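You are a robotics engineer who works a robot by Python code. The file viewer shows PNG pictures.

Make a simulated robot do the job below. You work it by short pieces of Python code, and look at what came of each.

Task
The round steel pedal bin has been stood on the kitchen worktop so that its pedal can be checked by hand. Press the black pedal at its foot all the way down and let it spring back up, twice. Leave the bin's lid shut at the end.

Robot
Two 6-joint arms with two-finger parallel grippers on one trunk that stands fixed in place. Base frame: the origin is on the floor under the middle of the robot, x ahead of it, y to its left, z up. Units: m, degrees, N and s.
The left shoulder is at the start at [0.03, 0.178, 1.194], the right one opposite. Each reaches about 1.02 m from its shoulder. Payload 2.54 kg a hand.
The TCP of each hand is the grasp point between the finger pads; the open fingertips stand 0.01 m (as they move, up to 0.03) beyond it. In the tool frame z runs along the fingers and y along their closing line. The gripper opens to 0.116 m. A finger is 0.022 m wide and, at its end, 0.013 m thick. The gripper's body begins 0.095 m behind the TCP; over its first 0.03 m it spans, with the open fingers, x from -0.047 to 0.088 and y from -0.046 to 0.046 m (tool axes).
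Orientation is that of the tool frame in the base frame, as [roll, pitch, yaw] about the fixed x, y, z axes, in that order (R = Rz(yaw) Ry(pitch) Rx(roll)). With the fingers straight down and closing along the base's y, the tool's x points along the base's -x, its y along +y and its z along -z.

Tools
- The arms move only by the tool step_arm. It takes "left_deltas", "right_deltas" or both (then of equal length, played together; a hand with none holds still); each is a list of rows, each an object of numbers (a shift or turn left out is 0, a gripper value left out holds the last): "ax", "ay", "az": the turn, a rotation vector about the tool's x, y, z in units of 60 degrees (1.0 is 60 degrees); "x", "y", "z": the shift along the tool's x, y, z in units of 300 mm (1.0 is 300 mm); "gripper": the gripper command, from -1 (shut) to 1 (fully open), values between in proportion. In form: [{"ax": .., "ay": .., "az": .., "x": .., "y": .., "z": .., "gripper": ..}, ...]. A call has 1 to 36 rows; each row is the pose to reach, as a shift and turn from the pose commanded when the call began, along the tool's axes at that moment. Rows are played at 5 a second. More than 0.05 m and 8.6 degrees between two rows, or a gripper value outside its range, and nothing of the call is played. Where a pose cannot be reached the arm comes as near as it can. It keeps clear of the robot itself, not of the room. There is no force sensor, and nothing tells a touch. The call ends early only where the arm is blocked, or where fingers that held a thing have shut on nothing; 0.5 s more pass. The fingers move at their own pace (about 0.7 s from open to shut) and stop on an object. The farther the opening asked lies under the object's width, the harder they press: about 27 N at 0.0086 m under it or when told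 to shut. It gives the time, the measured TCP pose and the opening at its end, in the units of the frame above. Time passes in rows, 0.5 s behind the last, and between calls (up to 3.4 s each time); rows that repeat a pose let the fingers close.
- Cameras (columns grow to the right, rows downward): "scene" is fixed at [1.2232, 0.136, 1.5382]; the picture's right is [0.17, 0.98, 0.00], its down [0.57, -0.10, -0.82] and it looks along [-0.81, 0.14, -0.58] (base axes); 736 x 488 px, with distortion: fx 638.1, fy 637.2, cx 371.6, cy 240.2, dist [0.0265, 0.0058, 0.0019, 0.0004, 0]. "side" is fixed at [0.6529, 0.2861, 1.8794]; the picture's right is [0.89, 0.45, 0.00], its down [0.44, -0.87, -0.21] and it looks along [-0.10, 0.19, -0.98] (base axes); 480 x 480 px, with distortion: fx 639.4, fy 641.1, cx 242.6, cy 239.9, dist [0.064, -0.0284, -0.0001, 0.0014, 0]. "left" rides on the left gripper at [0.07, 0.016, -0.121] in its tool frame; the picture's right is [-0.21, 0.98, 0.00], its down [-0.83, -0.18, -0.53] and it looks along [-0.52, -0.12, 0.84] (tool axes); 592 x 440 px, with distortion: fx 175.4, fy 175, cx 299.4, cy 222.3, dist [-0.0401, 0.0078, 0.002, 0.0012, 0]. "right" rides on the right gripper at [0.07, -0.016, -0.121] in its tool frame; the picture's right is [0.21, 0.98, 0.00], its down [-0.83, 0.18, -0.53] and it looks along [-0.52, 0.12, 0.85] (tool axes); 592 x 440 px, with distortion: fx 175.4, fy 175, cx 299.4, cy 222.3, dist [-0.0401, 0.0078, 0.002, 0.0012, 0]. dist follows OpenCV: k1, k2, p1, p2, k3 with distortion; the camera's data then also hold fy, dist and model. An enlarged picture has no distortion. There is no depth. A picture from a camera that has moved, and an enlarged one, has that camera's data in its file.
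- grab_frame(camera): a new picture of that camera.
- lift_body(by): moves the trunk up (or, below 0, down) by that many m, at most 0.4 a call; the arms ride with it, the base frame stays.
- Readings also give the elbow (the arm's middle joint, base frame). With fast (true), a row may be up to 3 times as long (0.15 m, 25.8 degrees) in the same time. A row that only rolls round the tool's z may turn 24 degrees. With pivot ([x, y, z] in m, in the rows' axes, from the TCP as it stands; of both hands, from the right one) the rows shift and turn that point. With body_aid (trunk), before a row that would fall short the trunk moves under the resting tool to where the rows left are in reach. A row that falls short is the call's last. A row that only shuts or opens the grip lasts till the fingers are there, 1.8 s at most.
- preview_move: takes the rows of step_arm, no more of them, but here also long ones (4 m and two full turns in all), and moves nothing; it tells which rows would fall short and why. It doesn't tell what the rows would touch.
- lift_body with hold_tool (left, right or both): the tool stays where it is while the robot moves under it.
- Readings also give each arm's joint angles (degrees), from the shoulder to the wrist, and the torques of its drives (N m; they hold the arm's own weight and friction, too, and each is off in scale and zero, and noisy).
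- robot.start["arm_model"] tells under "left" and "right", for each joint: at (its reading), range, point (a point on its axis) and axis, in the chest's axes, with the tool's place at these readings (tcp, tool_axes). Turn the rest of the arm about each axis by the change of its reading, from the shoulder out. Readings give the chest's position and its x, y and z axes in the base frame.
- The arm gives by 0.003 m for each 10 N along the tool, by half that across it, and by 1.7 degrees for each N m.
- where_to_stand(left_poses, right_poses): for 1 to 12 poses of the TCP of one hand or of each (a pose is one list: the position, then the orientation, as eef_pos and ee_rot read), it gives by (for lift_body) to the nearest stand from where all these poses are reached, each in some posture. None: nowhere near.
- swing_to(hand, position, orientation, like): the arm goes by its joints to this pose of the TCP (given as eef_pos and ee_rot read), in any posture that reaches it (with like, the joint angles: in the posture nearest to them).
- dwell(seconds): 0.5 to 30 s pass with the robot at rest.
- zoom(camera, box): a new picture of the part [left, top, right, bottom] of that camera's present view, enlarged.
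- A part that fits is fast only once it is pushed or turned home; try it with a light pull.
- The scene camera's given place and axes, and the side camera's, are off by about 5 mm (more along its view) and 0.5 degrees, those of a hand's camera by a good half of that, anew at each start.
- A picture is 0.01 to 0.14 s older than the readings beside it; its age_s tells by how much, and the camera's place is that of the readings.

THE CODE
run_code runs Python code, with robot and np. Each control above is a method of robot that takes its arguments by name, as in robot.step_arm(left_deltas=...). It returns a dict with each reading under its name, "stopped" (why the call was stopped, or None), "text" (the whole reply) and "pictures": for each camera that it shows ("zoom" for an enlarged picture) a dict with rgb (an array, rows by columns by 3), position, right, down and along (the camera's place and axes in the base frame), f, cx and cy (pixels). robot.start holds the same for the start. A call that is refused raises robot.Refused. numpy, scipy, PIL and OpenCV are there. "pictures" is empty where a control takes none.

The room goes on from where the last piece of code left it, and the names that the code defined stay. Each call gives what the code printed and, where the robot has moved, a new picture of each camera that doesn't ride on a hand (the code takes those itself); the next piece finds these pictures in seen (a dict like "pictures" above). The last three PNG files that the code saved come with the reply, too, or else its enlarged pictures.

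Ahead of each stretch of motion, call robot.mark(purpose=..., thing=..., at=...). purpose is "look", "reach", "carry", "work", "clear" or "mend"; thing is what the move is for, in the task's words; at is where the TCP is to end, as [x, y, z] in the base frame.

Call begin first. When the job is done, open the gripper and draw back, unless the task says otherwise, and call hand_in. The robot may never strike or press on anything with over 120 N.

Request:
begin()

```text
The code runs in /workdir/runs/start0.
time_s: 0.0
left_eef_pos: [0.3537, 0.4326, 1.2362]
left_ee_rot: [-180.0, -0.1, -180.0]
left_finger_gap: 0.1164
left_joint angles: [38.3, -1.9, 0.0, 101.2, 0.0, 89.9, -38.3]
left_joint torques: [0.54, -12.73, 0.82, -9.28, -0.04, -0.07, -0.03]
left_elbow: [0.0207, 0.1723, 1.5483]
right_eef_pos: [0.6078, 0.0029, 1.1496]
right_ee_rot: [-179.9, 0.0, 180.0]
right_finger_gap: 0.116
right_joint angles: [-17.4, 32.5, 0.0, 106.9, 0.0, 89.9, 17.4]
right_joint torques: [-0.62, -22.5, -2.39, -9.77, -0.36, 0.02, 0.03]
right_elbow: [0.2091, -0.1217, 1.4905]
trunk travel left (down, up): [-0.242, 0.298]
chest position: [0.0031, 0.0022, 1.1933]
chest axes: [[1.0, 0.0, -0.0025], [0.0, 1.0, -0.0011], [0.0025, 0.0011, 1.0]]
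at 0 s; pictures: scene, side
```

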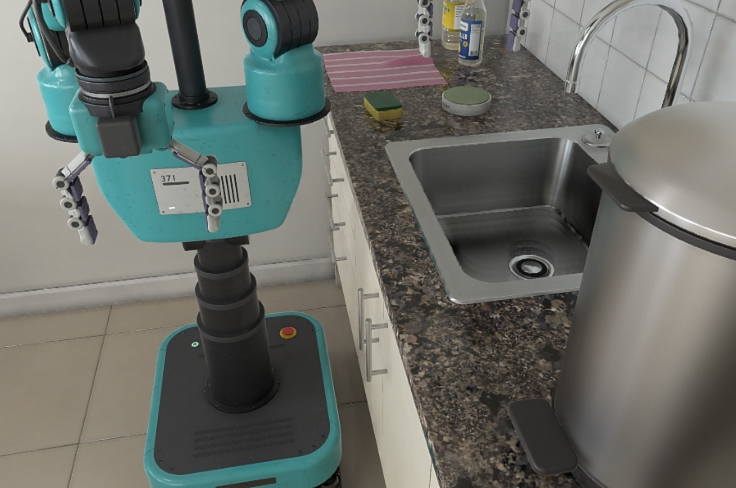

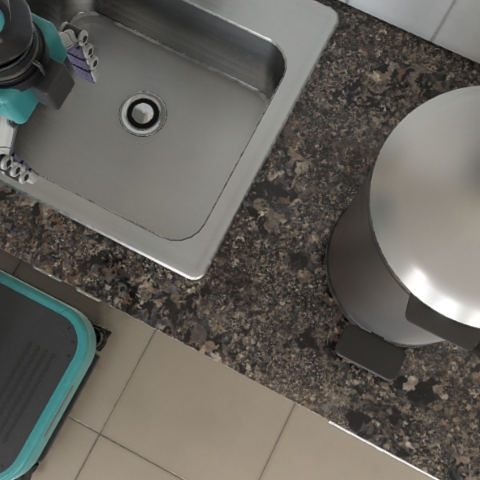

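```python
from PIL import Image
print(robot.start.keys())
print(robot.start['arm_model'])
P={}
for c in ['scene','side','left','right']:
    r=robot.grab_frame(camera=c); P[c]=r['pictures'][c]
    print(c,{k:v for k,v in P[c].items() if k!='rgb'})
z1=robot.zoom(camera='scene',box=[476,368,636,488])['pictures']['zoom']
z2=robot.zoom(camera='side',box=[310,280,450,420])['pictures']['zoom']
for z in (z1,z2): print({k:v for k,v in z.items() if k!='rgb'},z['rgb'].shape)
Image.fromarray(z1['rgb']).save('z1.png');Image.fromarray(z2['rgb']).save('z2.png')
Image.fromarray(np.vstack([P['left']['rgb'],P['right']['rgb']])).save('h.png')
```

```text
dict_keys(['stopped', 'text', 'time_s', 'left_eef_pos', 'left_ee_rot', 'left_finger_gap', 'left_joint angles', 'left_joint torques', 'left_elbow', 'right_eef_pos', 'right_ee_rot', 'right_finger_gap', 'right_joint angles', 'right_joint torques', 'right_elbow', 'trunk travel left (down, up)', 'chest position', 'chest axes', 'pictures', 'arm_model'])
{'left': {'at': [38.32, -1.89, 0.0, 101.22, 0.04, 89.92, -38.32], 'range': [[-129.0, 129.0], [-52.0, 84.0], [0.0, 0.0], [28.0, 167.0], [-164.0, 164.0], [-115.0, 115.0], [-172.0, 172.0]], 'point': [[0.0274, 0.177, -0.1622], [0.027, 0.1768, 0.0016], [0.024, 0.1746, 0.1076], [0.017, 0.1692, 0.355], [0.2683, 0.3678, 0.2923], [0.3468, 0.4298, 0.2926], [0.347, 0.4299, 0.2276]], 'axis': [[-0.0025, -0.0011, 1.0], [0.0, 0.0, 0.0], [0.0, 0.0, 0.0], [0.0, 0.0, 0.0], [-0.7846, -0.6201, -0.0026], [-0.62, 0.7846, -0.0015], [-0.0041, -0.0014, 1.0]], 'slides': [False, False, False, False, False, False, False], 'tcp': [0.3478, 0.4302, 0.0476], 'tool_axes': [[-1.0, -0.0001, -0.0041], [-0.0001, 1.0, 0.0014], [0.0041, 0.0014, -1.0]]}, 'right': {'at': [-17.4, 32.51, 0.0, 106.9, -0.03, 89.91, 17.39], 'range': [[-129.0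, 129.0], [-52.0, 84.0], [0.0, 0.0], [28.0, 167.0], [-164.0, 164.0], [-115.0, 115.0], [-172.0, 172.0]], 'point': [[0.0274, -0.1792, -0.1626], [0.027, -0.1794, 0.0012], [0.0812, -0.1625, 0.0908], [0.2076, -0.1229, 0.2999], [0.5058, -0.0294, 0.2058], [0.6013, 0.0005, 0.2061], [0.6015, 0.0005, 0.1411]], 'axis': [[0.0025, 0.0011, -1.0], [0.0, 0.0, 0.0], [0.0, 0.0, 0.0], [0.0, 0.0, 0.0], [0.9542, 0.299, 0.0027], [-0.299, 0.9542, -0.0002], [0.0041, 0.0011, -1.0]], 'slides': [False, False, False, False, False, False, False], 'tcp': [0.6023, 0.0008, -0.0389], 'tool_axes': [[-1.0, -0.0001, -0.0041], [-0.0001, 1.0, 0.0011], [0.0041, 0.0011, -1.0]]}}
scene {'position': array([1.2232, 0.136 , 1.5382]), 'right': array([0.1736, 0.9848, 0.    ]), 'down': array([ 0.5668, -0.0999, -0.8178]), 'along': array([-0.8053,  0.142 , -0.5756]), 'f': 638.1, 'cx': 371.6, 'cy': 240.2, 'fy': 637.2, 'dist': array([0.0265, 0.0058, 0.0019, 0.0004, 0.    ]), 'model': 'radial', 'age_s': 0.107}
side {'position': array([0.6529, 0.2861, 1.8794]), 'right': array([0.8933, 0.4495, 0.    ]), 'down': array([ 0.4392, -0.8728, -0.213 ]), 'along': array([-0.0957,  0.1902, -0.9771]), 'f': 639.4, 'cx': 242.6, 'cy': 239.9, 'fy': 641.1, 'dist': array([ 0.064 , -0.0284, -0.0001,  0.0014,  0.    ]), 'model': 'radial', 'age_s': 0.083}
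left {'position': array([0.2845, 0.4475, 1.3569]), 'right': array([ 0.2142,  0.9768, -0.0012]), 'down': array([ 0.8261, -0.1805,  0.5339]), 'along': array([ 0.5213, -0.1153, -0.8455]), 'f': 175.4, 'cx': 299.4, 'cy': 222.3, 'fy': 175.0, 'dist': array([-0.0401,  0.0078,  0.002 ,  0.0012,  0.    ]), 'model': 'radial', 'age_s': 0.104}
right {'position': array([ 0.5373, -0.0122,  1.2711]), 'right': array([-0.2153,  0.9766, -0.0012]), 'down': array([0.8267, 0.1829, 0.532 ]), 'along': array([ 0.5197,  0.1135, -0.8467]), 'f': 175.4, 'cx': 299.4, 'cy': 222.3, 'fy': 175.0, 'dist': array([-0.0401,  0.0078,  0.002 ,  0.0012,  0.    ]), 'model': 'radial', 'age_s': 0.085}
{'position': array([1.2232, 0.136 , 1.5382]), 'right': array([0.1736, 0.9848, 0.    ]), 'down': array([ 0.5668, -0.0999, -0.8178]), 'along': array([-0.8053,  0.142 , -0.5756]), 'f': 2597.3, 'cx': -377.5, 'cy': -516.4, 'age_s': 0.107} (486, 736, 3)
{'position': array([0.6529, 0.2861, 1.8794]), 'right': array([0.8933, 0.4495, 0.    ]), 'down': array([ 0.4392, -0.8728, -0.213 ]), 'along': array([-0.0957,  0.1902, -0.9771]), 'f': 2210.2, 'cx': -231.5, 'cy': -137.5, 'age_s': 0.083} (480, 480, 3)
at 0 s; pictures: z1.png, z2.png, h.png
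```

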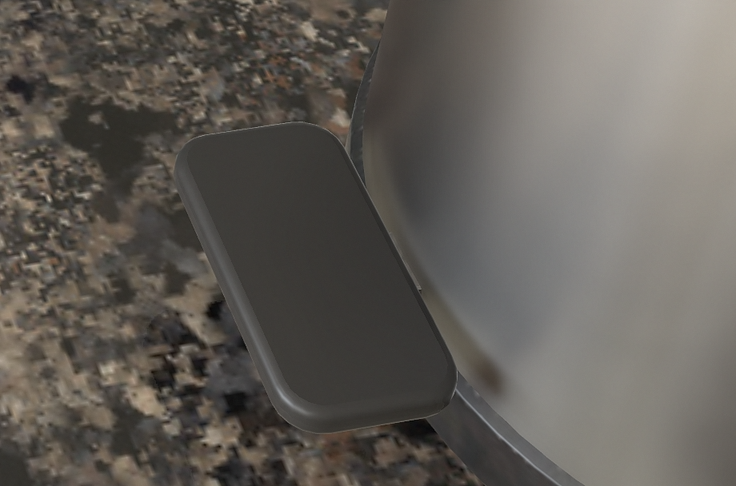

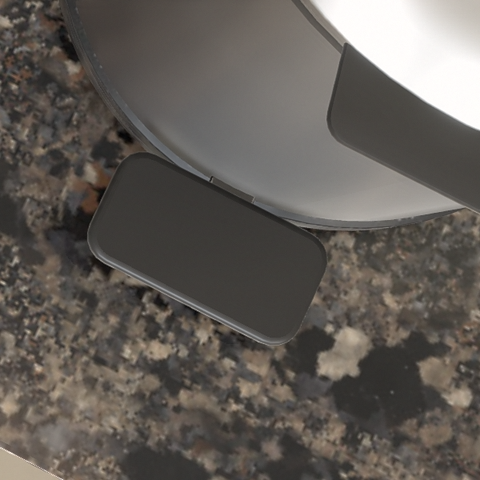

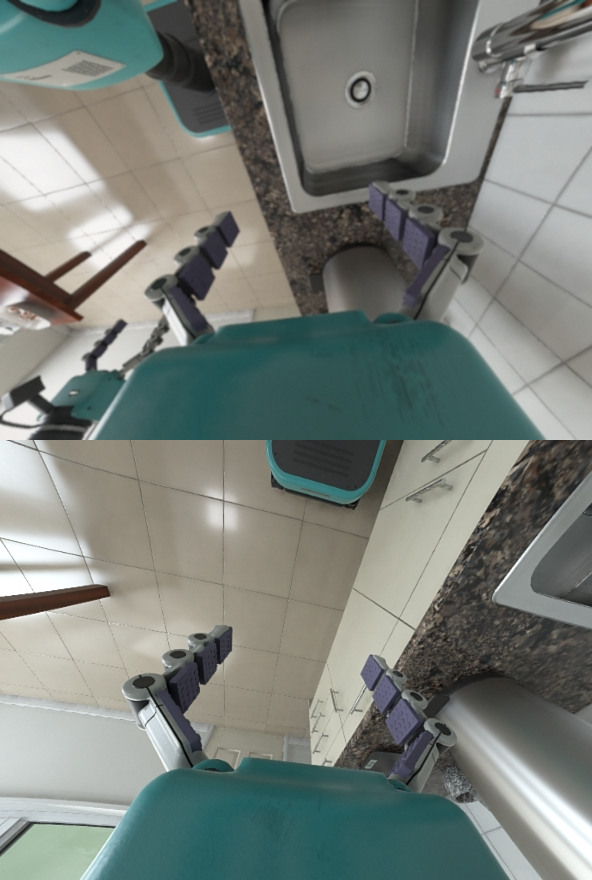

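```python
import cv2
def ray(p,u,v):
    if 'dist' in p:
        K=np.array([[p['f'],0,p['cx']],[0,p.get('fy',p['f']),p['cy']],[0,0,1]])
        x,y=cv2.undistortPoints(np.array([[[u,v]]],float),K,np.array(p['dist']))[0,0]
    else: x,y=(u-p['cx'])/p['f'],(v-p['cy'])/p['f']
    d=np.array(p['right'])*x+np.array(p['down'])*y+np.array(p['along'])
    return np.array(p['position']),d/np.linalg.norm(d)
def tri(*rs):
    A=np.zeros((3,3));b=np.zeros(3)
    for o,d in rs:
        M=np.eye(3)-np.outer(d,d);A+=M;b+=M@o
    x=np.linalg.solve(A,b)
    return x.round(4),[round(float(np.linalg.norm(np.cross(x-o,d))),4) for o,d in rs]
def onz(r,z):
    o,d=r;return (o+d*(z-o[2])/d[2]).round(4)
def proj(p,X):
    X=np.atleast_2d(np.array(X,float))-p['position']
    c=np.stack([X@p['right'],X@p['down'],X@p['along']],1)
    K=np.array([[p['f'],0,p['cx']],[0,p.get('fy',p['f']),p['cy']],[0,0,1]])
    return cv2.projectPoints(c,np.zeros(3),np.zeros(3),K,np.array(p.get('dist',np.zeros(5))))[0][:,0]
print('centre',tri(ray(z1,318,270),ray(z2,208,246)))
print('c1',tri(ray(z1,190,143),ray(z2,94,253)))
print('c2',tri(ray(z1,325,130),ray(z2,131,156)))
print('c3',tri(ray(z1,450,398),ray(z2,322,243)))
print('c4',tri(ray(z1,298,415),ray(z2,287,338)))
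print('sink corner',tri(ray(P['scene'],453,301),ray(P['side'],199,278)))
print('tab',tri(ray(P['scene'],589,168),ray(P['side'],407,318)))
print('tab2',tri(ray(P['scene'],624,209),ray(P['side'],472,349)))
print('drain',tri(ray(P['scene'],531,267),ray(P['side'],143,113)))
z3=robot.zoom(camera='scene',box=[500,80,736,300])['pictures']['zoom']
z4=robot.zoom(camera='side',box=[240,70,480,400])['pictures']['zoom']
z5=robot.zoom(camera='right',box=[340,180,592,400])['pictures']['zoom']
for n,z in (('z3',z3),('z4',z4),('z5',z5)): Image.fromarray(z['rgb']).save(n+'.png')
```

```text
centre (array([0.7992, 0.4055, 0.9443]), [0.0013, 0.0013])
c1 (array([0.7572, 0.3815, 0.9535]), [0.0023, 0.0023])
c2 (array([0.7547, 0.425 , 0.9474]), [0.0018, 0.0018])
c3 (array([0.8417, 0.4275, 0.9397]), [0.0, 0.0])
c4 (array([0.843 , 0.3841, 0.9448]), [0.0006, 0.0006])
sink corner (array([0.5241, 0.3876, 0.9109]), [0.004, 0.004])
tab (array([0.767 , 0.4091, 1.2663]), [0.0012, 0.0012])
tab2 (array([0.8323, 0.4092, 1.2644]), [0.0001, 0.0001])
drain (array([0.2623, 0.6382, 0.7442]), [0.0031, 0.0031])
at 0 s; pictures: z3.png, z4.png, z5.png
```

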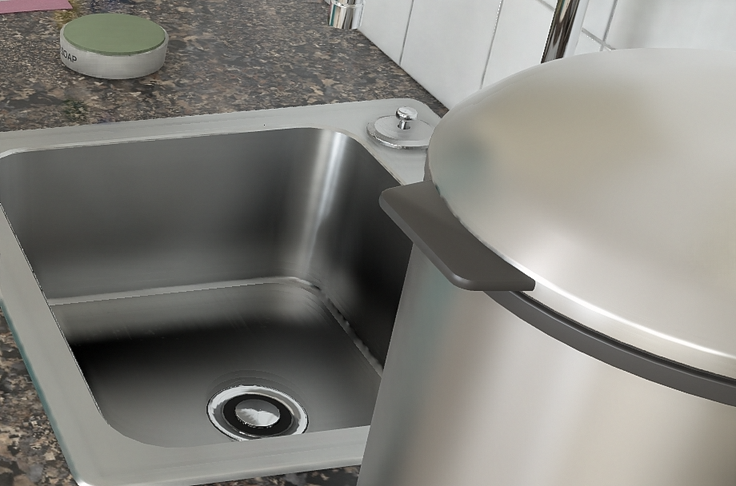

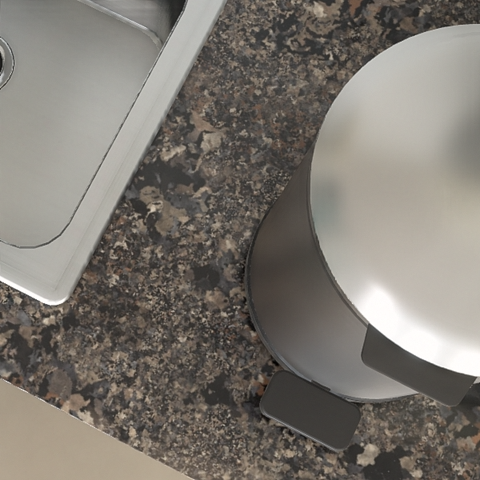

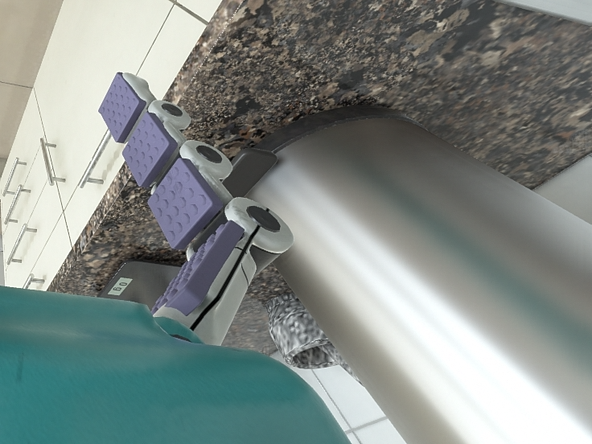

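```python
from scipy.spatial.transform import Rotation as Rot
za=robot.zoom(camera='scene',box=[20,20,280,260])['pictures']['zoom']
zb=robot.zoom(camera='side',box=[0,0,200,200])['pictures']['zoom']
Image.fromarray(za['rgb']).save('za.png');Image.fromarray(zb['rgb']).save('zb.png')
def circ(pts):
    pts=np.array(pts)[:,:2];A=np.c_[2*pts,np.ones(len(pts))];s=np.linalg.lstsq(A,(pts**2).sum(1),rcond=None)[0]
    return s[:2].round(4),np.sqrt(s[2]+s[0]**2+s[1]**2).round(4)
print('lid',circ([onz(ray(z4,*q),1.265) for q in [(470,24),(400,42),(345,88),(313,150),(311,220),(335,283),(368,323),(420,360),(475,377)]]))
print('base',circ([onz(ray(z4,*q),0.925) for q in [(256,226),(246,270),(251,320),(275,362),(370,403),(410,396)]]))
for q in [(0,250),(150,325),(330,422),(435,479)]: print('edge side',onz(ray(P['side'],*q),0.905))
for q in [(330,112),(385,300),(440,487)]: print('edge scene',onz(ray(P['scene'],*q),0.905))
def Rtool(az,t):
    az,t=np.radians([az,t])
    z=np.array([np.sin(t)*np.cos(az),np.sin(t)*np.sin(az),-np.cos(t)]);y=np.array([-np.sin(az),np.cos(az),0])
    return np.c_[np.cross(y,z),y,z]
for az,t in [(40,30),(50,32),(55,35),(60,35),(70,35)]:
    R=Rtool(az,t);e=Rot.from_matrix(R).as_euler('xyz',degrees=True)
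    ps=[list(np.array([0.799,0.398,z])-0.025*R[:,2])+list(e) for z in (0.99,0.91)]
    print(az,t,robot.where_to_stand(left_poses=[[float(v) for v in p] for p in ps])['text'])
```

```text
lid (array([0.8004, 0.5504]), np.float64(0.1253))
base (array([0.7967, 0.5488]), np.float64(0.1232))
edge side [0.2301 0.2932 0.905 ]
edge side [0.4913 0.2954 0.905 ]
edge side [0.7933 0.2906 0.905 ]
edge side [0.9583 0.2883 0.905 ]
edge scene [-0.2104  0.2868  0.905 ]
edge scene [0.4966 0.2848 0.905 ]
edge scene [0.8187 0.2843 0.905 ]
40 30 by: 0.0
50 32 by: 0.0
55 35 by: 0.0
60 35 by: 0.0
70 35 by: 0.0
at 0 s; pictures: scene, side, za.png, zb.png
```

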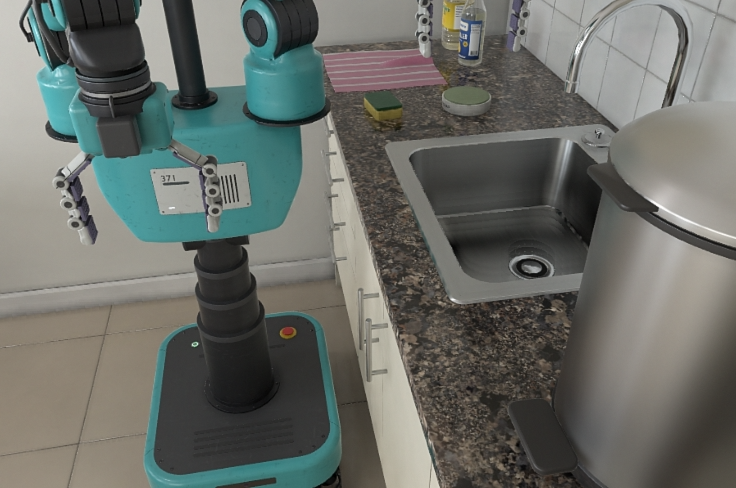

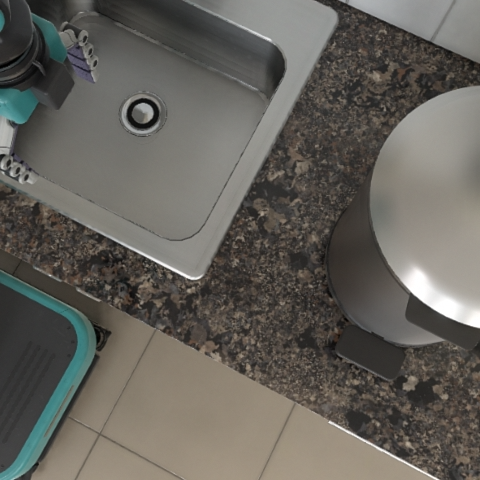

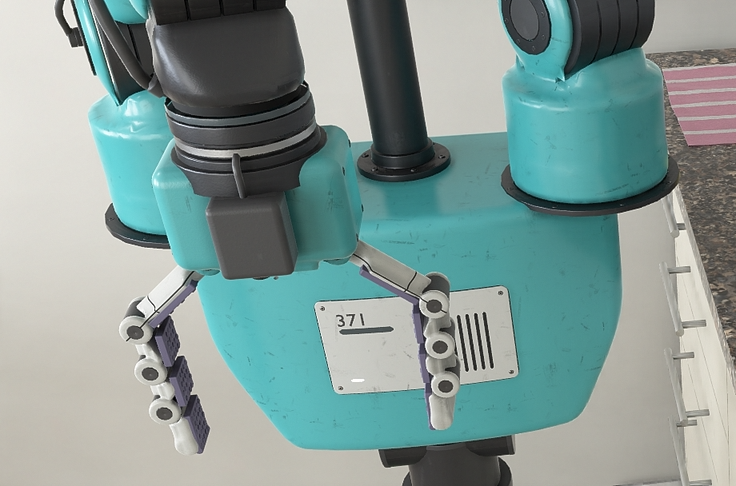

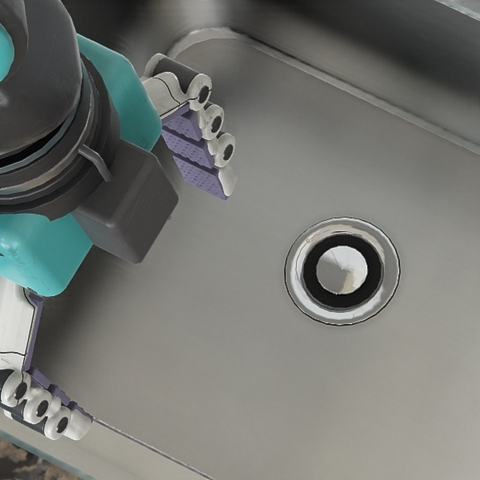

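```python
S=robot.start
pl=np.array(S['left_eef_pos']);pr=np.array(S['right_eef_pos'])
def rel(r,p): return r[0]-p,r[1]
print('box top outer -y',tri(rel(ray(za,208,208),pr),rel(ray(zb,108,226),pl)))
print('box top outer +y',tri(rel(ray(za,281,203),pr),rel(ray(zb,153,155),pl)))
print('box low outer -y',tri(rel(ray(za,224,278),pr),rel(ray(zb,138,264),pl)))
print('box low outer +y',tri(rel(ray(za,293,273),pr),rel(ray(zb,179,200),pl)))
print('tip +y',tri(rel(ray(za,440,429),pr),rel(ray(zb,231,192),pl)))
print('tip -y',tri(rel(ray(za,189,453),pr),rel(ray(zb,86,430),pl)))
from scipy.spatial.transform import Slerp
def rows(p0,R0,poses,grips=None):
    out=[]
    for i,(p,R) in enumerate(poses):
        d=R0.T@(np.array(p)-p0)/0.3;a=Rot.from_matrix(R0.T@R).as_rotvec(degrees=True)/60
        r=dict(x=float(d[0]),y=float(d[1]),z=float(d[2]),ax=float(a[0]),ay=float(a[1]),az=float(a[2]))
        if grips is not None: r['gripper']=float(grips[i])
        out.append(r)
    return out
def boxpts(x,y,z): return np.array([[a,b,c] for a in np.linspace(*x,5) for b in np.linspace(*y,5) for c in np.linspace(*z,5)])
hand={'body':boxpts((-0.047,0.088),(-0.05,0.05),(-0.16,-0.095)),'box':boxpts((-0.075,0),(-0.02,0.02),(-0.16,-0.10)),'fing':boxpts((-0.012,0.012),(-0.035,0.035),(-0.095,-0.02)),'wrist':boxpts((-0.05,0.05),(-0.05,0.05),(-0.29,-0.16))}
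for az,t in [(40,30),(50,32),(55,35),(60,30),(60,35),(70,30),(70,35)]:
    R=Rtool(az,t);p=np.array([0.799,0.397,0.92])-0.025*R[:,2]
    print(az,t,{k:round(float((np.linalg.norm((v@R.T+p)[:,:2]-[0.799,0.551],axis=1)-0.125).min()),3) for k,v in hand.items()},np.linalg.norm(p-0.245*R[:,2]-[0.03,0.178,1.194]).round(3))
R0=Rot.from_euler('xyz',S['left_ee_rot'],degrees=True).as_matrix()
RP=Rtool(60,32)
hover=np.array([0.799,0.397,0.975])-0.025*RP[:,2]
N=16
sl=Slerp([0,1],Rot.from_matrix([R0,RP]))
c=[pl,pl+[0.15,-0.07,-0.02],hover+[-0.03,-0.04,0.13],hover]
poses=[];gr=[]
for i in range(1,N+1):
    u=i/N;s=0.5*u+0.5*(3*u*u-2*u**3)
    p=(1-s)**3*c[0]+3*s*(1-s)**2*c[1]+3*s*s*(1-s)*c[2]+s**3*c[3]
    R=sl(min(1,s/0.8)).as_matrix();poses.append((p,R));gr.append(max(-1,1-2*u/0.5))
    print(p.round(3),min(round(float((np.linalg.norm((v@R.T+p)[:,:2]-[0.799,0.551],axis=1)-0.125).min()),3) for v in hand.values()))
rw=rows(pl,R0,poses,gr)
print(robot.preview_move(left_deltas=rw+rows(pl,R0,[(hover-[0,0,0.04],RP),(hover-[0,0,0.075],RP)]))['text'])
```

```text
box top outer -y (array([ 0.0494, -0.0152,  0.1455]), [0.0022, 0.0022])
box top outer +y (array([0.0494, 0.0155, 0.1451]), [0.0017, 0.0017])
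box low outer -y (array([ 0.0505, -0.0151,  0.1119]), [0.0032, 0.0032])
box low outer +y (array([0.0505, 0.0146, 0.1113]), [0.0024, 0.0024])
tip +y (array([ 0.0149,  0.0641, -0.0056]), [0.0028, 0.0028])
tip -y (array([ 0.0153, -0.0639, -0.0045]), [0.0043, 0.0043])
40 30 {'body': 0.011, 'box': 0.013, 'fing': 0.014, 'wrist': 0.038} 0.68
50 32 {'body': 0.025, 'box': 0.019, 'fing': 0.021, 'wrist': 0.055} 0.687
55 35 {'body': 0.036, 'box': 0.028, 'fing': 0.027, 'wrist': 0.07} 0.688
60 30 {'body': 0.03, 'box': 0.018, 'fing': 0.026, 'wrist': 0.06} 0.71
60 35 {'body': 0.041, 'box': 0.03, 'fing': 0.03, 'wrist': 0.075} 0.699
70 30 {'body': 0.039, 'box': 0.021, 'fing': 0.033, 'wrist': 0.069} 0.73
70 35 {'body': 0.05, 'box': 0.033, 'fing': 0.037, 'wrist': 0.085} 0.722
[0.371 0.425 1.234] 0.246
[0.394 0.416 1.23 ] 0.231
[0.422 0.406 1.224] 0.211
[0.456 0.397 1.216] 0.189
[0.494 0.387 1.205] 0.165
[0.534 0.379 1.192] 0.14
[0.576 0.373 1.176] 0.117
[0.618 0.368 1.157] 0.095
[0.658 0.365 1.137] 0.078
[0.693 0.364 1.115] 0.065
[0.724 0.365 1.093] 0.056
[0.749 0.368 1.07 ] 0.05
[0.767 0.372 1.048] 0.041
[0.78  0.377 1.028] 0.033
[0.788 0.381 1.01 ] 0.027
[0.792 0.386 0.996] 0.022
every row is in reach
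at 0 s; pictures: scene, side
```

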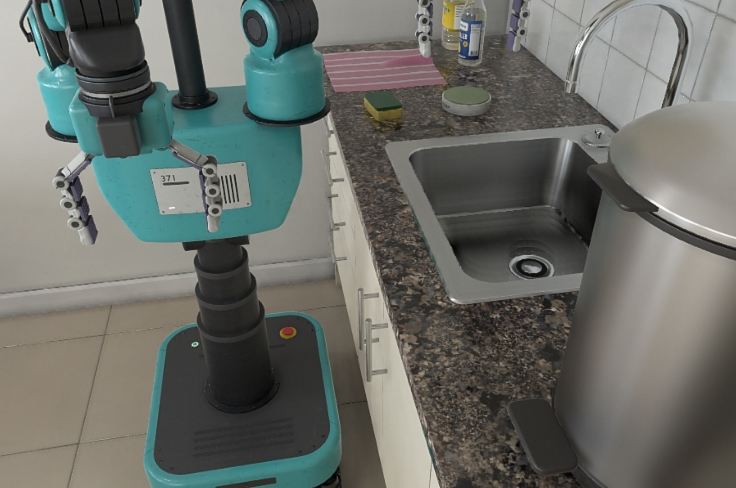

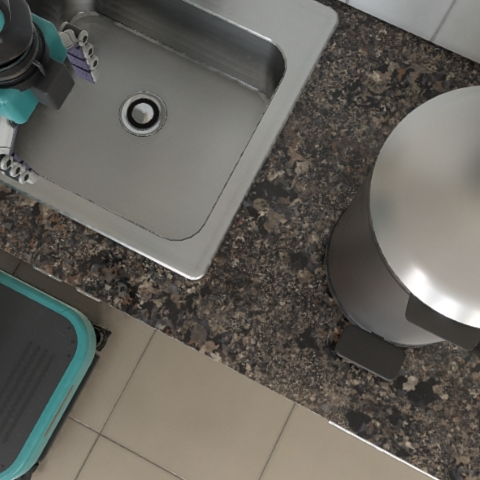

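```python
RP=Rtool(65,30)
hover=np.array([0.799,0.397,0.975])-0.025*RP[:,2]
sl=Slerp([0,1],Rot.from_matrix([R0,RP]))
c=[pl,pl+[0.15,-0.07,-0.02],hover+[-0.03,-0.04,0.13],hover]
poses=[];gr=[]
for i in range(1,N+1):
    u=i/N;s=0.5*u+0.5*(3*u*u-2*u**3)
    p=(1-s)**3*c[0]+3*s*(1-s)**2*c[1]+3*s*s*(1-s)*c[2]+s**3*c[3]
    poses.append((p,sl(min(1,s/0.85)).as_matrix()));gr.append(max(-1,1-2*u/0.5))
robot.mark(purpose='reach',thing='black pedal',at=[float(v) for v in hover])
r=robot.step_arm(left_deltas=rows(pl,R0,poses,gr));print(r['text']);rh=r
cmd=hover.copy()
def look():
    a=robot.zoom(camera='scene',box=[456,348,666,488])['pictures']['zoom']
    b=robot.zoom(camera='side',box=[290,270,450,430])['pictures']['zoom']
    h=robot.zoom(camera='left',box=[210,140,390,275])['pictures']['zoom']
    for n,z in (('a',a),('b',b),('h',h)): Image.fromarray(z['rgb']).save(n+'.png')
    return a,b,h
L0=look()
```

```text
time_s: 4.6
left_eef_pos: [0.7938, 0.3828, 1.0006]
left_ee_rot: [-180.0, 29.9, -114.9]
left_finger_gap: 0.0
left_joint angles: [7.6, 63.5, 0.0, 114.4, -25.9, 74.2, 61.2]
left_joint torques: [-0.02, -32.62, 0.49, -9.26, -0.94, -0.46, 0.06]
left_elbow: [0.3453, 0.2182, 1.3527]
right_eef_pos: [0.6077, 0.0031, 1.15]
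right_ee_rot: [-179.9, -0.1, 180.0]
right_finger_gap: 0.116
right_joint angles: [-17.5, 32.2, 0.0, 106.8, -0.1, 89.9, 17.5]
right_joint torques: [-0.33, -22.62, -2.31, -9.78, -0.35, 0.06, 0.07]
right_elbow: [0.2131, -0.1223, 1.4954]
left joints allow a turn about the tool's z of: [230.0, -110.0]
trunk travel left (down, up): [-0.242, 0.298]
chest position: [0.0045, 0.0011, 1.1918]
chest axes: [[1.0, 0.0, -0.0039], [0.0, 1.0, -0.0009], [0.0039, 0.0009, 1.0]]
at 5 s; pictures: scene, side, a.png, b.png, h.png
```

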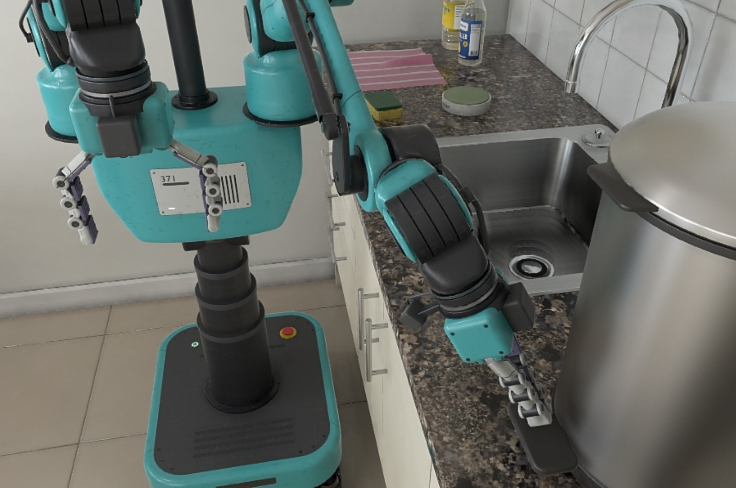

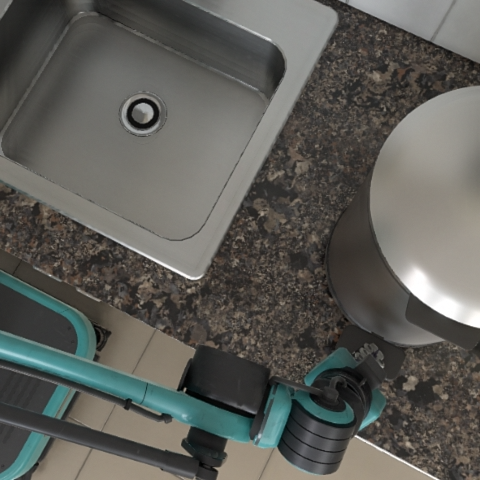

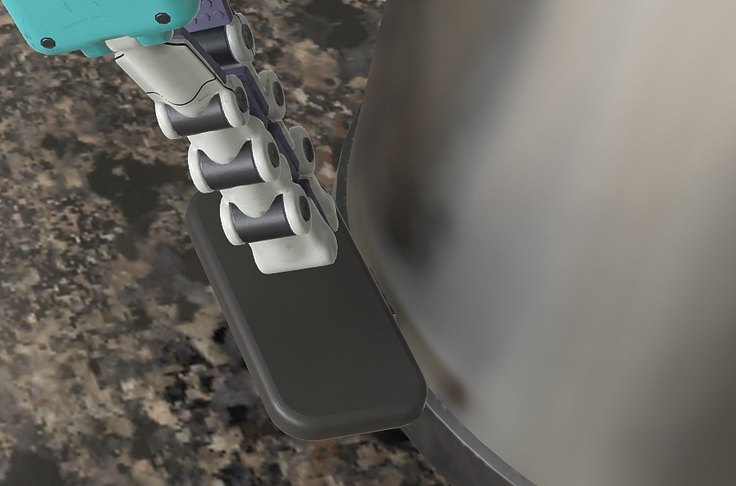

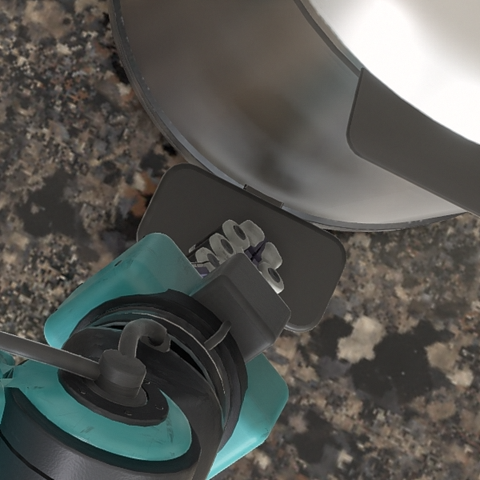

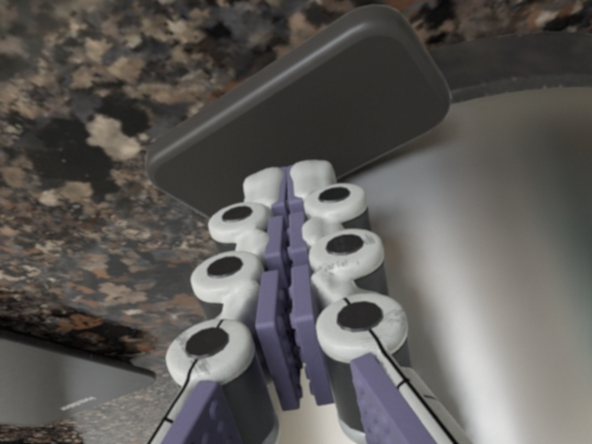

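```python
a,b,h=L0
print(cmd,h['position'])
pm=np.array(rh['left_eef_pos'])
t,e=tri(ray(a,263,272),ray(h,249,174));print('tip low corner',t,e,RP.T@(t-pm))
t,e=tri(ray(a,306,208),ray(b,275,275));print('knuckle',t,e,RP.T@(t-pm))
# worktop: pale speck seen by side and hand cameras
print('speck',tri(ray(b,357,339),ray(h,113,140)))
print('c1',tri(ray(z1,190,143),ray(z2,94,253),ray(h,385,17)))
print('c2',tri(ray(z1,325,130),ray(z2,131,156),ray(h,444,108)))
print('c4',tri(ray(z1,298,415),ray(z2,287,338),ray(h,152,167)))
# rectified views of the worktop at several heights
hf=robot.grab_frame(camera='left')['pictures']['left']
Image.fromarray(hf['rgb']).resize((1184,880)).save('hf.png')
def rect(p,z,xs,ys):
    X,Y=np.meshgrid(xs,ys);uv=proj(p,np.c_[X.ravel(),Y.ravel(),np.full(X.size,z)]).astype(np.float32)
    return cv2.remap(p['rgb'],uv[:,0].reshape(X.shape),uv[:,1].reshape(X.shape),cv2.INTER_LINEAR)
xs=np.arange(0.72,0.88,0.0005);ys=np.arange(0.45,0.35,-0.0005)
Image.fromarray(np.vstack([np.hstack([rect(p,z,xs,ys) for p in (z1,z2,h)]) for z in (0.95,0.943,0.936,0.905)])).save('rect.png')
for i in range(4): print(robot.grab_frame(camera='left').get('left_joint torques'))
```

```text
[0.79371727 0.38567115 0.99665064] [0.7291 0.2808 1.0692]
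tip low corner [0.805  0.3846 0.9686] [0.0015, 0.0015] [ 0.01048803 -0.00938993  0.03089515]
knuckle [0.8084 0.3923 1.0027] [0.0007, 0.0007] [-0.01384999 -0.00921722  0.00557142]
speck (array([0.8748, 0.3912, 0.908 ]), [0.0021, 0.0021])
c1 (array([0.756 , 0.3813, 0.9491]), [0.0039, 0.0018, 0.0027])
c2 (array([0.7554, 0.4246, 0.9461]), [0.0026, 0.0016, 0.0022])
c4 (array([0.8435, 0.3833, 0.9447]), [0.0006, 0.0014, 0.0016])
None
None
None
None
at 5 s; pictures: hf.png, rect.png
```

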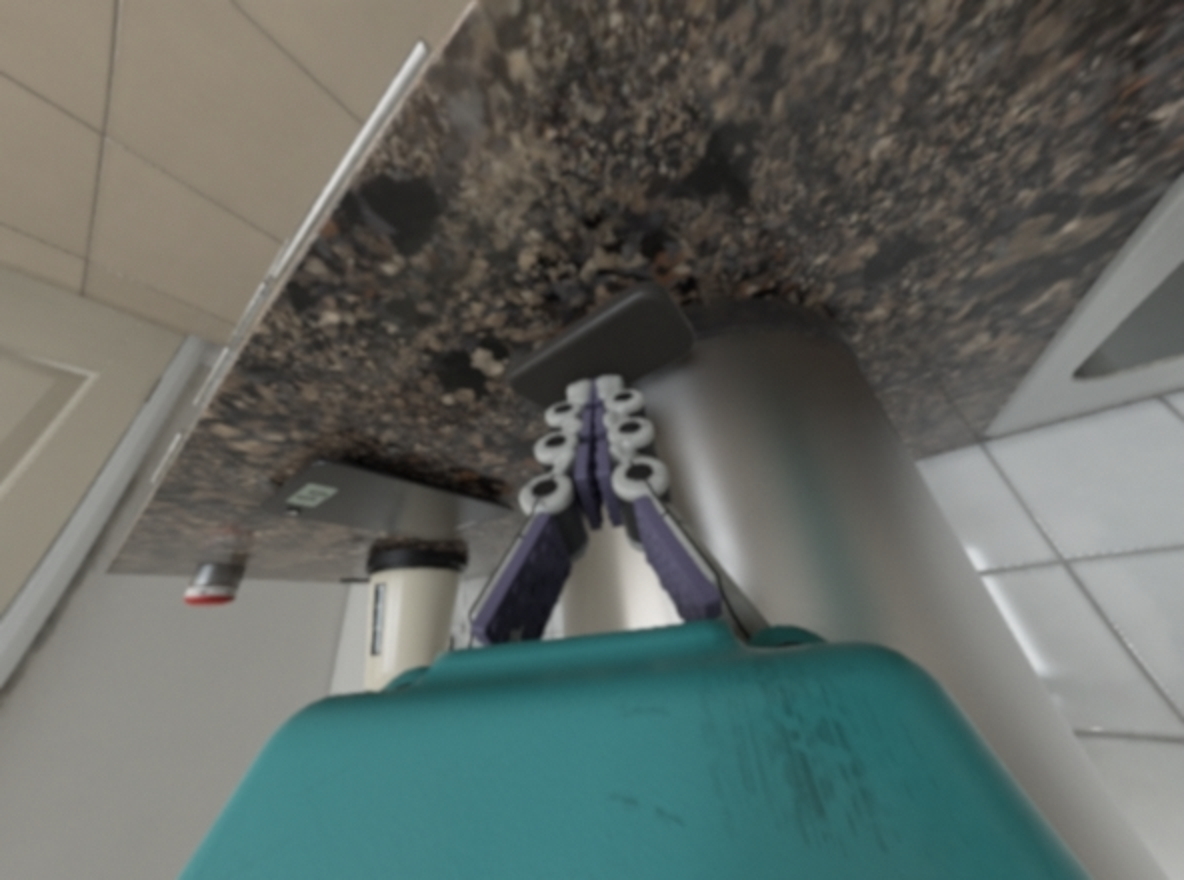

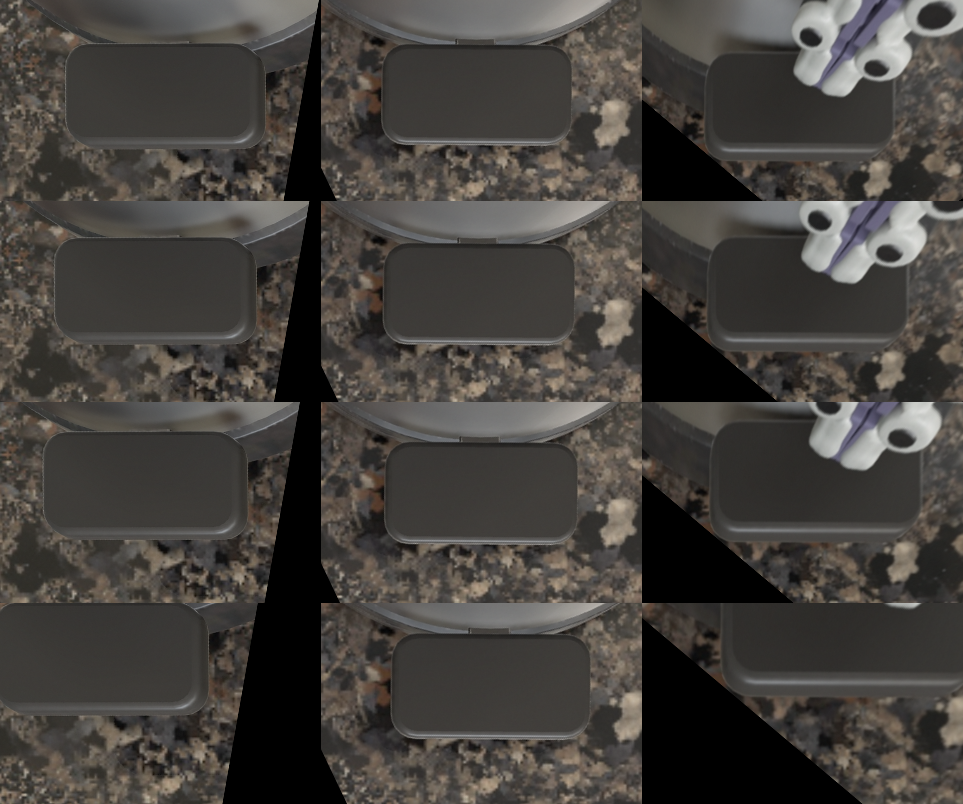

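```python
def go(pts,purpose,thing='black pedal'):
    global cmd
    robot.mark(purpose=purpose,thing=thing,at=[float(v) for v in pts[-1]])
    r=robot.step_arm(left_deltas=rows(cmd,RP,[(p,RP) for p in pts]))
    cmd=np.array(pts[-1],float)
    print('cmd',cmd.round(4),r['stopped'])
    for k in ['time_s','left_eef_pos','left_ee_rot','left_finger_gap','left_joint angles','left_joint torques','chest position']: print(k,r[k])
    return r
r1=go([hover+d for d in np.array([[0,0.005,-0.009],[0,0.008,-0.018],[0,0.008,-0.024],[0,0.008,-0.029],[0,0.008,-0.034],[0,0.008,-0.039],[0,0.008,-0.043]])],'work')
L1=look()
```

```text
cmd [0.7937 0.3937 0.9537] None
time_s 6.3
left_eef_pos [0.7949, 0.3923, 0.9625]
left_ee_rot [-179.8, 30.5, -115.1]
left_finger_gap 0.0
left_joint angles [8.2, 67.2, 0.0, 118.1, -26.0, 73.5, 60.6]
left_joint torques [2.01, -26.77, 0.83, -4.21, 1.14, 2.15, -0.05]
chest position [0.0035, -0.0001, 1.1939]
at 6 s; pictures: scene, side, a.png, b.png, h.png
```

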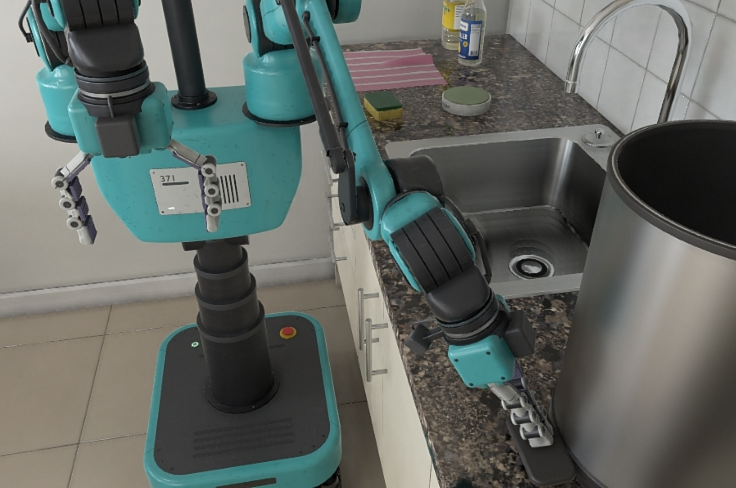

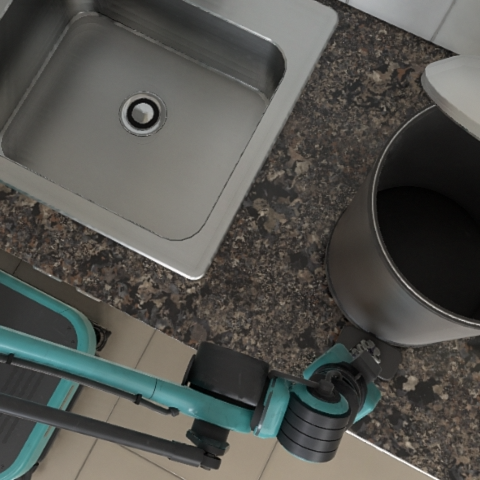

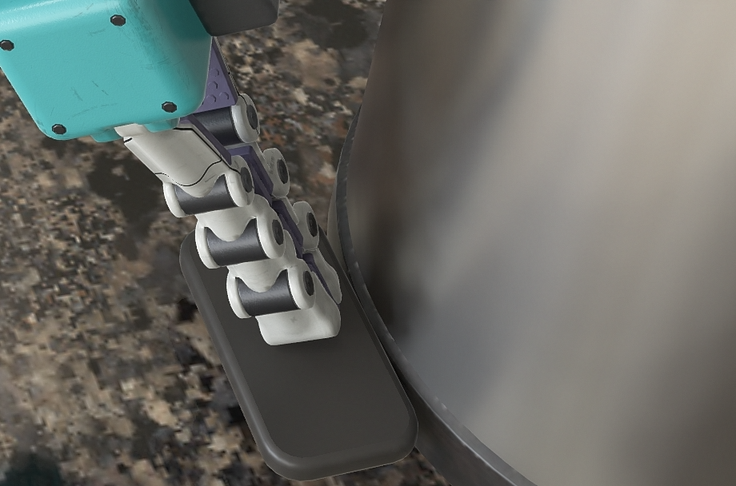

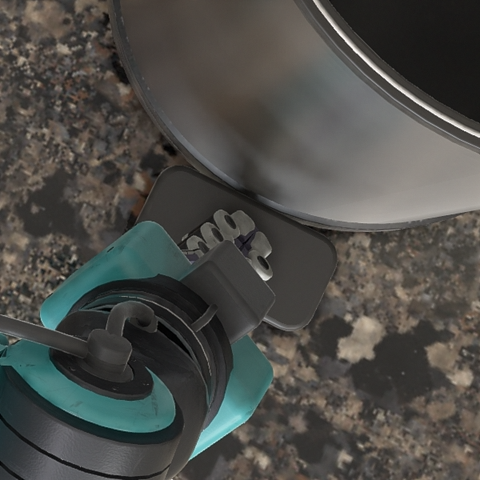

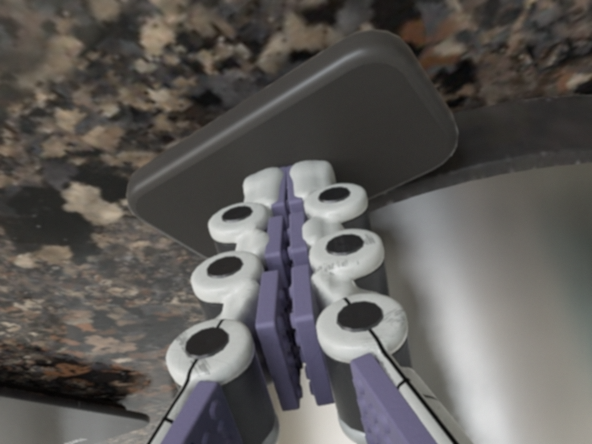

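```python
s1={k:v['rgb'].copy() for k,v in seen.items()}
lid1=robot.zoom(camera='side',box=[360,30,480,150])['pictures']['zoom']
print(L1[2]['position'])
r2=go([cmd+[0,0,-0.003],cmd+[0,0,-0.006]],'work')
L2=look();print(L2[2]['position'])
lid2=robot.zoom(camera='side',box=[360,30,480,150])['pictures']['zoom']
Image.fromarray(np.hstack([lid1['rgb'],lid2['rgb']])).save('b.png')
```

```text
[0.7268 0.2876 1.0323]
cmd [0.7937 0.3937 0.9477] None
time_s 7.0
left_eef_pos [0.7948, 0.3922, 0.9623]
left_ee_rot [-179.6, 30.7, -114.8]
left_finger_gap 0.0
left_joint angles [8.1, 67.6, 0.0, 118.2, -26.3, 73.4, 60.8]
left_joint torques [0.4, -22.99, 0.94, -1.13, 2.98, 3.66, 0.02]
chest position [0.0011, -0.0006, 1.1929]
[0.7275 0.2871 1.0303]
at 7 s; pictures: scene, side, a.png, h.png, b.png
```

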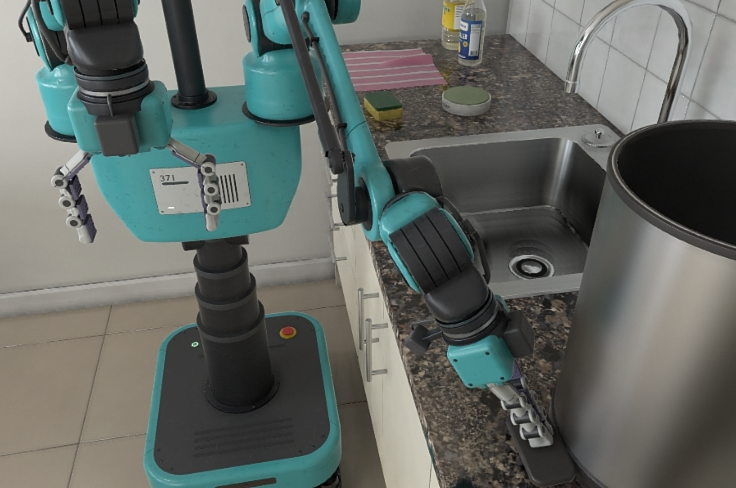

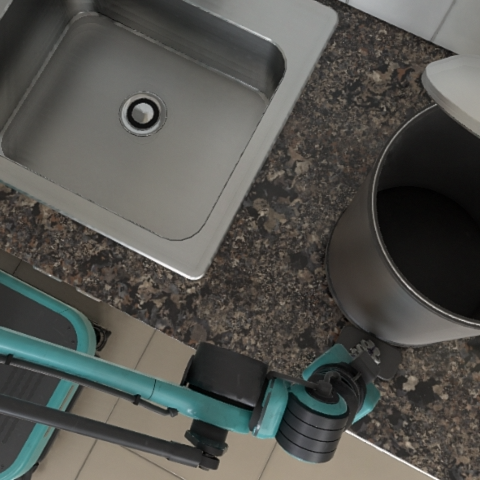

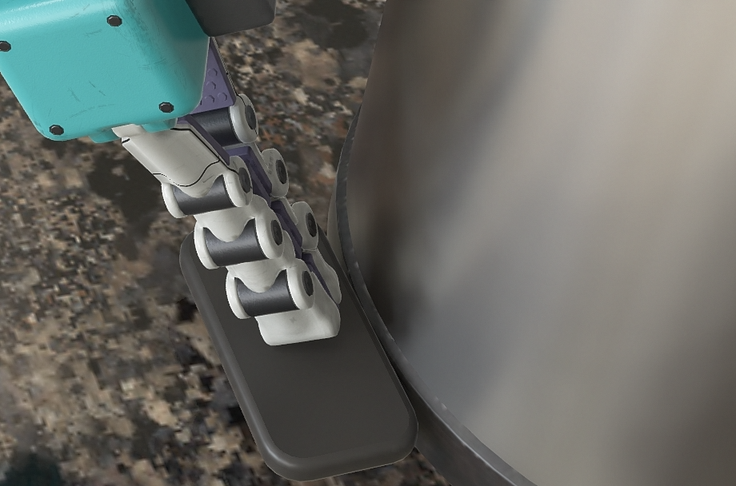

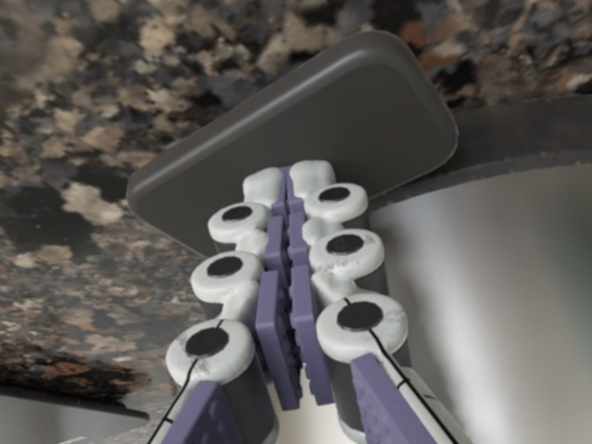

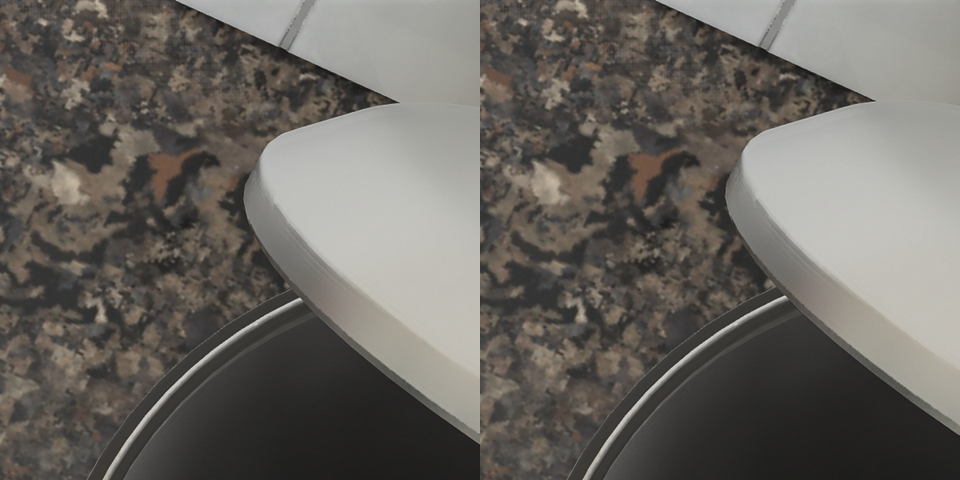

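```python
xy=cmd[:2].copy()
def Z(zs): return [np.r_[xy,z] for z in zs]
r3=go(Z([0.955,0.961,0.966,0.971,0.976,0.982,0.987]),'work')
L3=look()
```

```text
cmd [0.7937 0.3937 0.987 ] None
time_s 8.8
left_eef_pos [0.7915, 0.3933, 0.989]
left_ee_rot [-179.9, 29.8, -114.8]
left_finger_gap 0.0
left_joint angles [8.3, 64.4, 0.0, 115.4, -25.7, 73.9, 60.5]
left_joint torques [0.28, -31.94, 0.51, -9.51, -1.0, -0.67, 0.03]
chest position [0.0037, 0.0022, 1.1923]
at 9 s; pictures: scene, side, a.png, b.png, h.png
```

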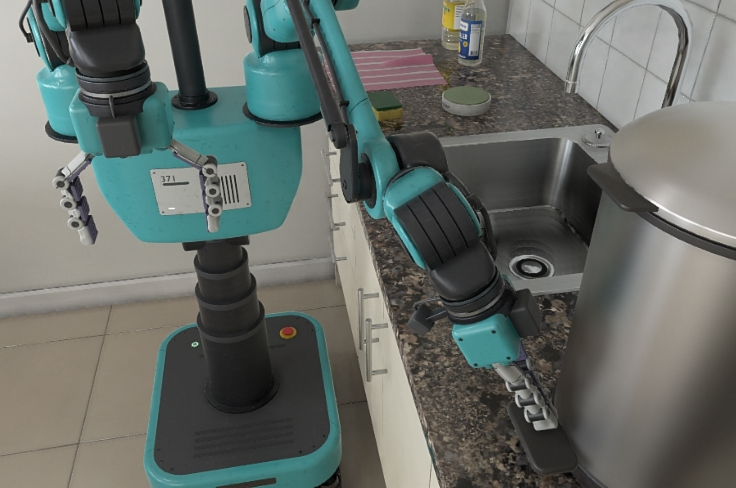

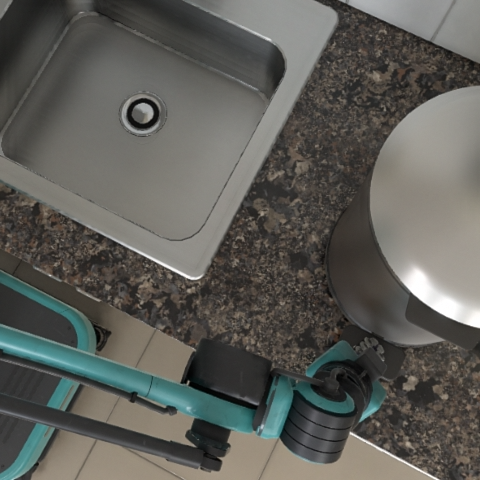

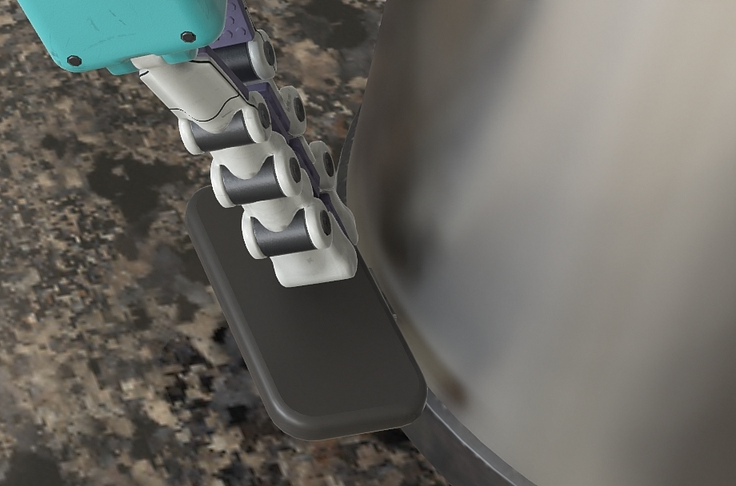

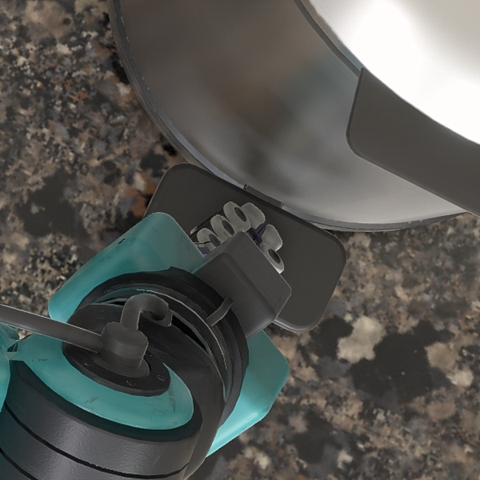

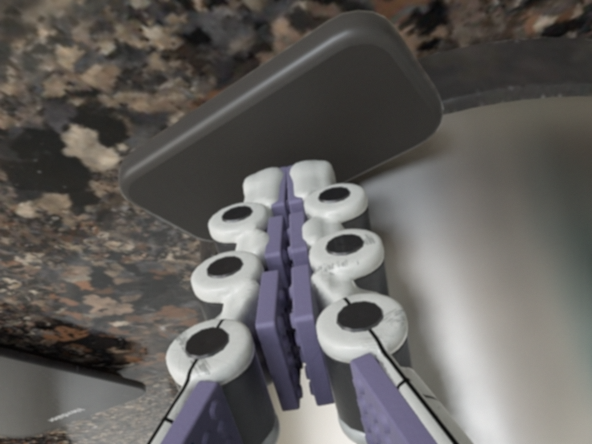

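```python
r4=go(Z([0.980,0.974,0.968,0.963,0.958,0.953,0.948]),'work')
L4=look()
lid3=robot.zoom(camera='side',box=[360,30,480,150])['pictures']['zoom']
Image.fromarray(np.hstack([lid2['rgb'],lid3['rgb']])).save('b.png')
```

```text
cmd [0.7937 0.3937 0.948 ] None
time_s 10.6
left_eef_pos [0.7922, 0.3924, 0.962]
left_ee_rot [-179.8, 30.7, -115.0]
left_finger_gap 0.0
left_joint angles [8.2, 67.7, 0.0, 118.1, -26.3, 73.6, 60.7]
left_joint torques [-0.85, -22.4, 0.57, -1.84, 3.16, 2.47, -0.05]
chest position [0.0008, -0.0002, 1.1925]
at 11 s; pictures: scene, side, a.png, h.png, b.png
```

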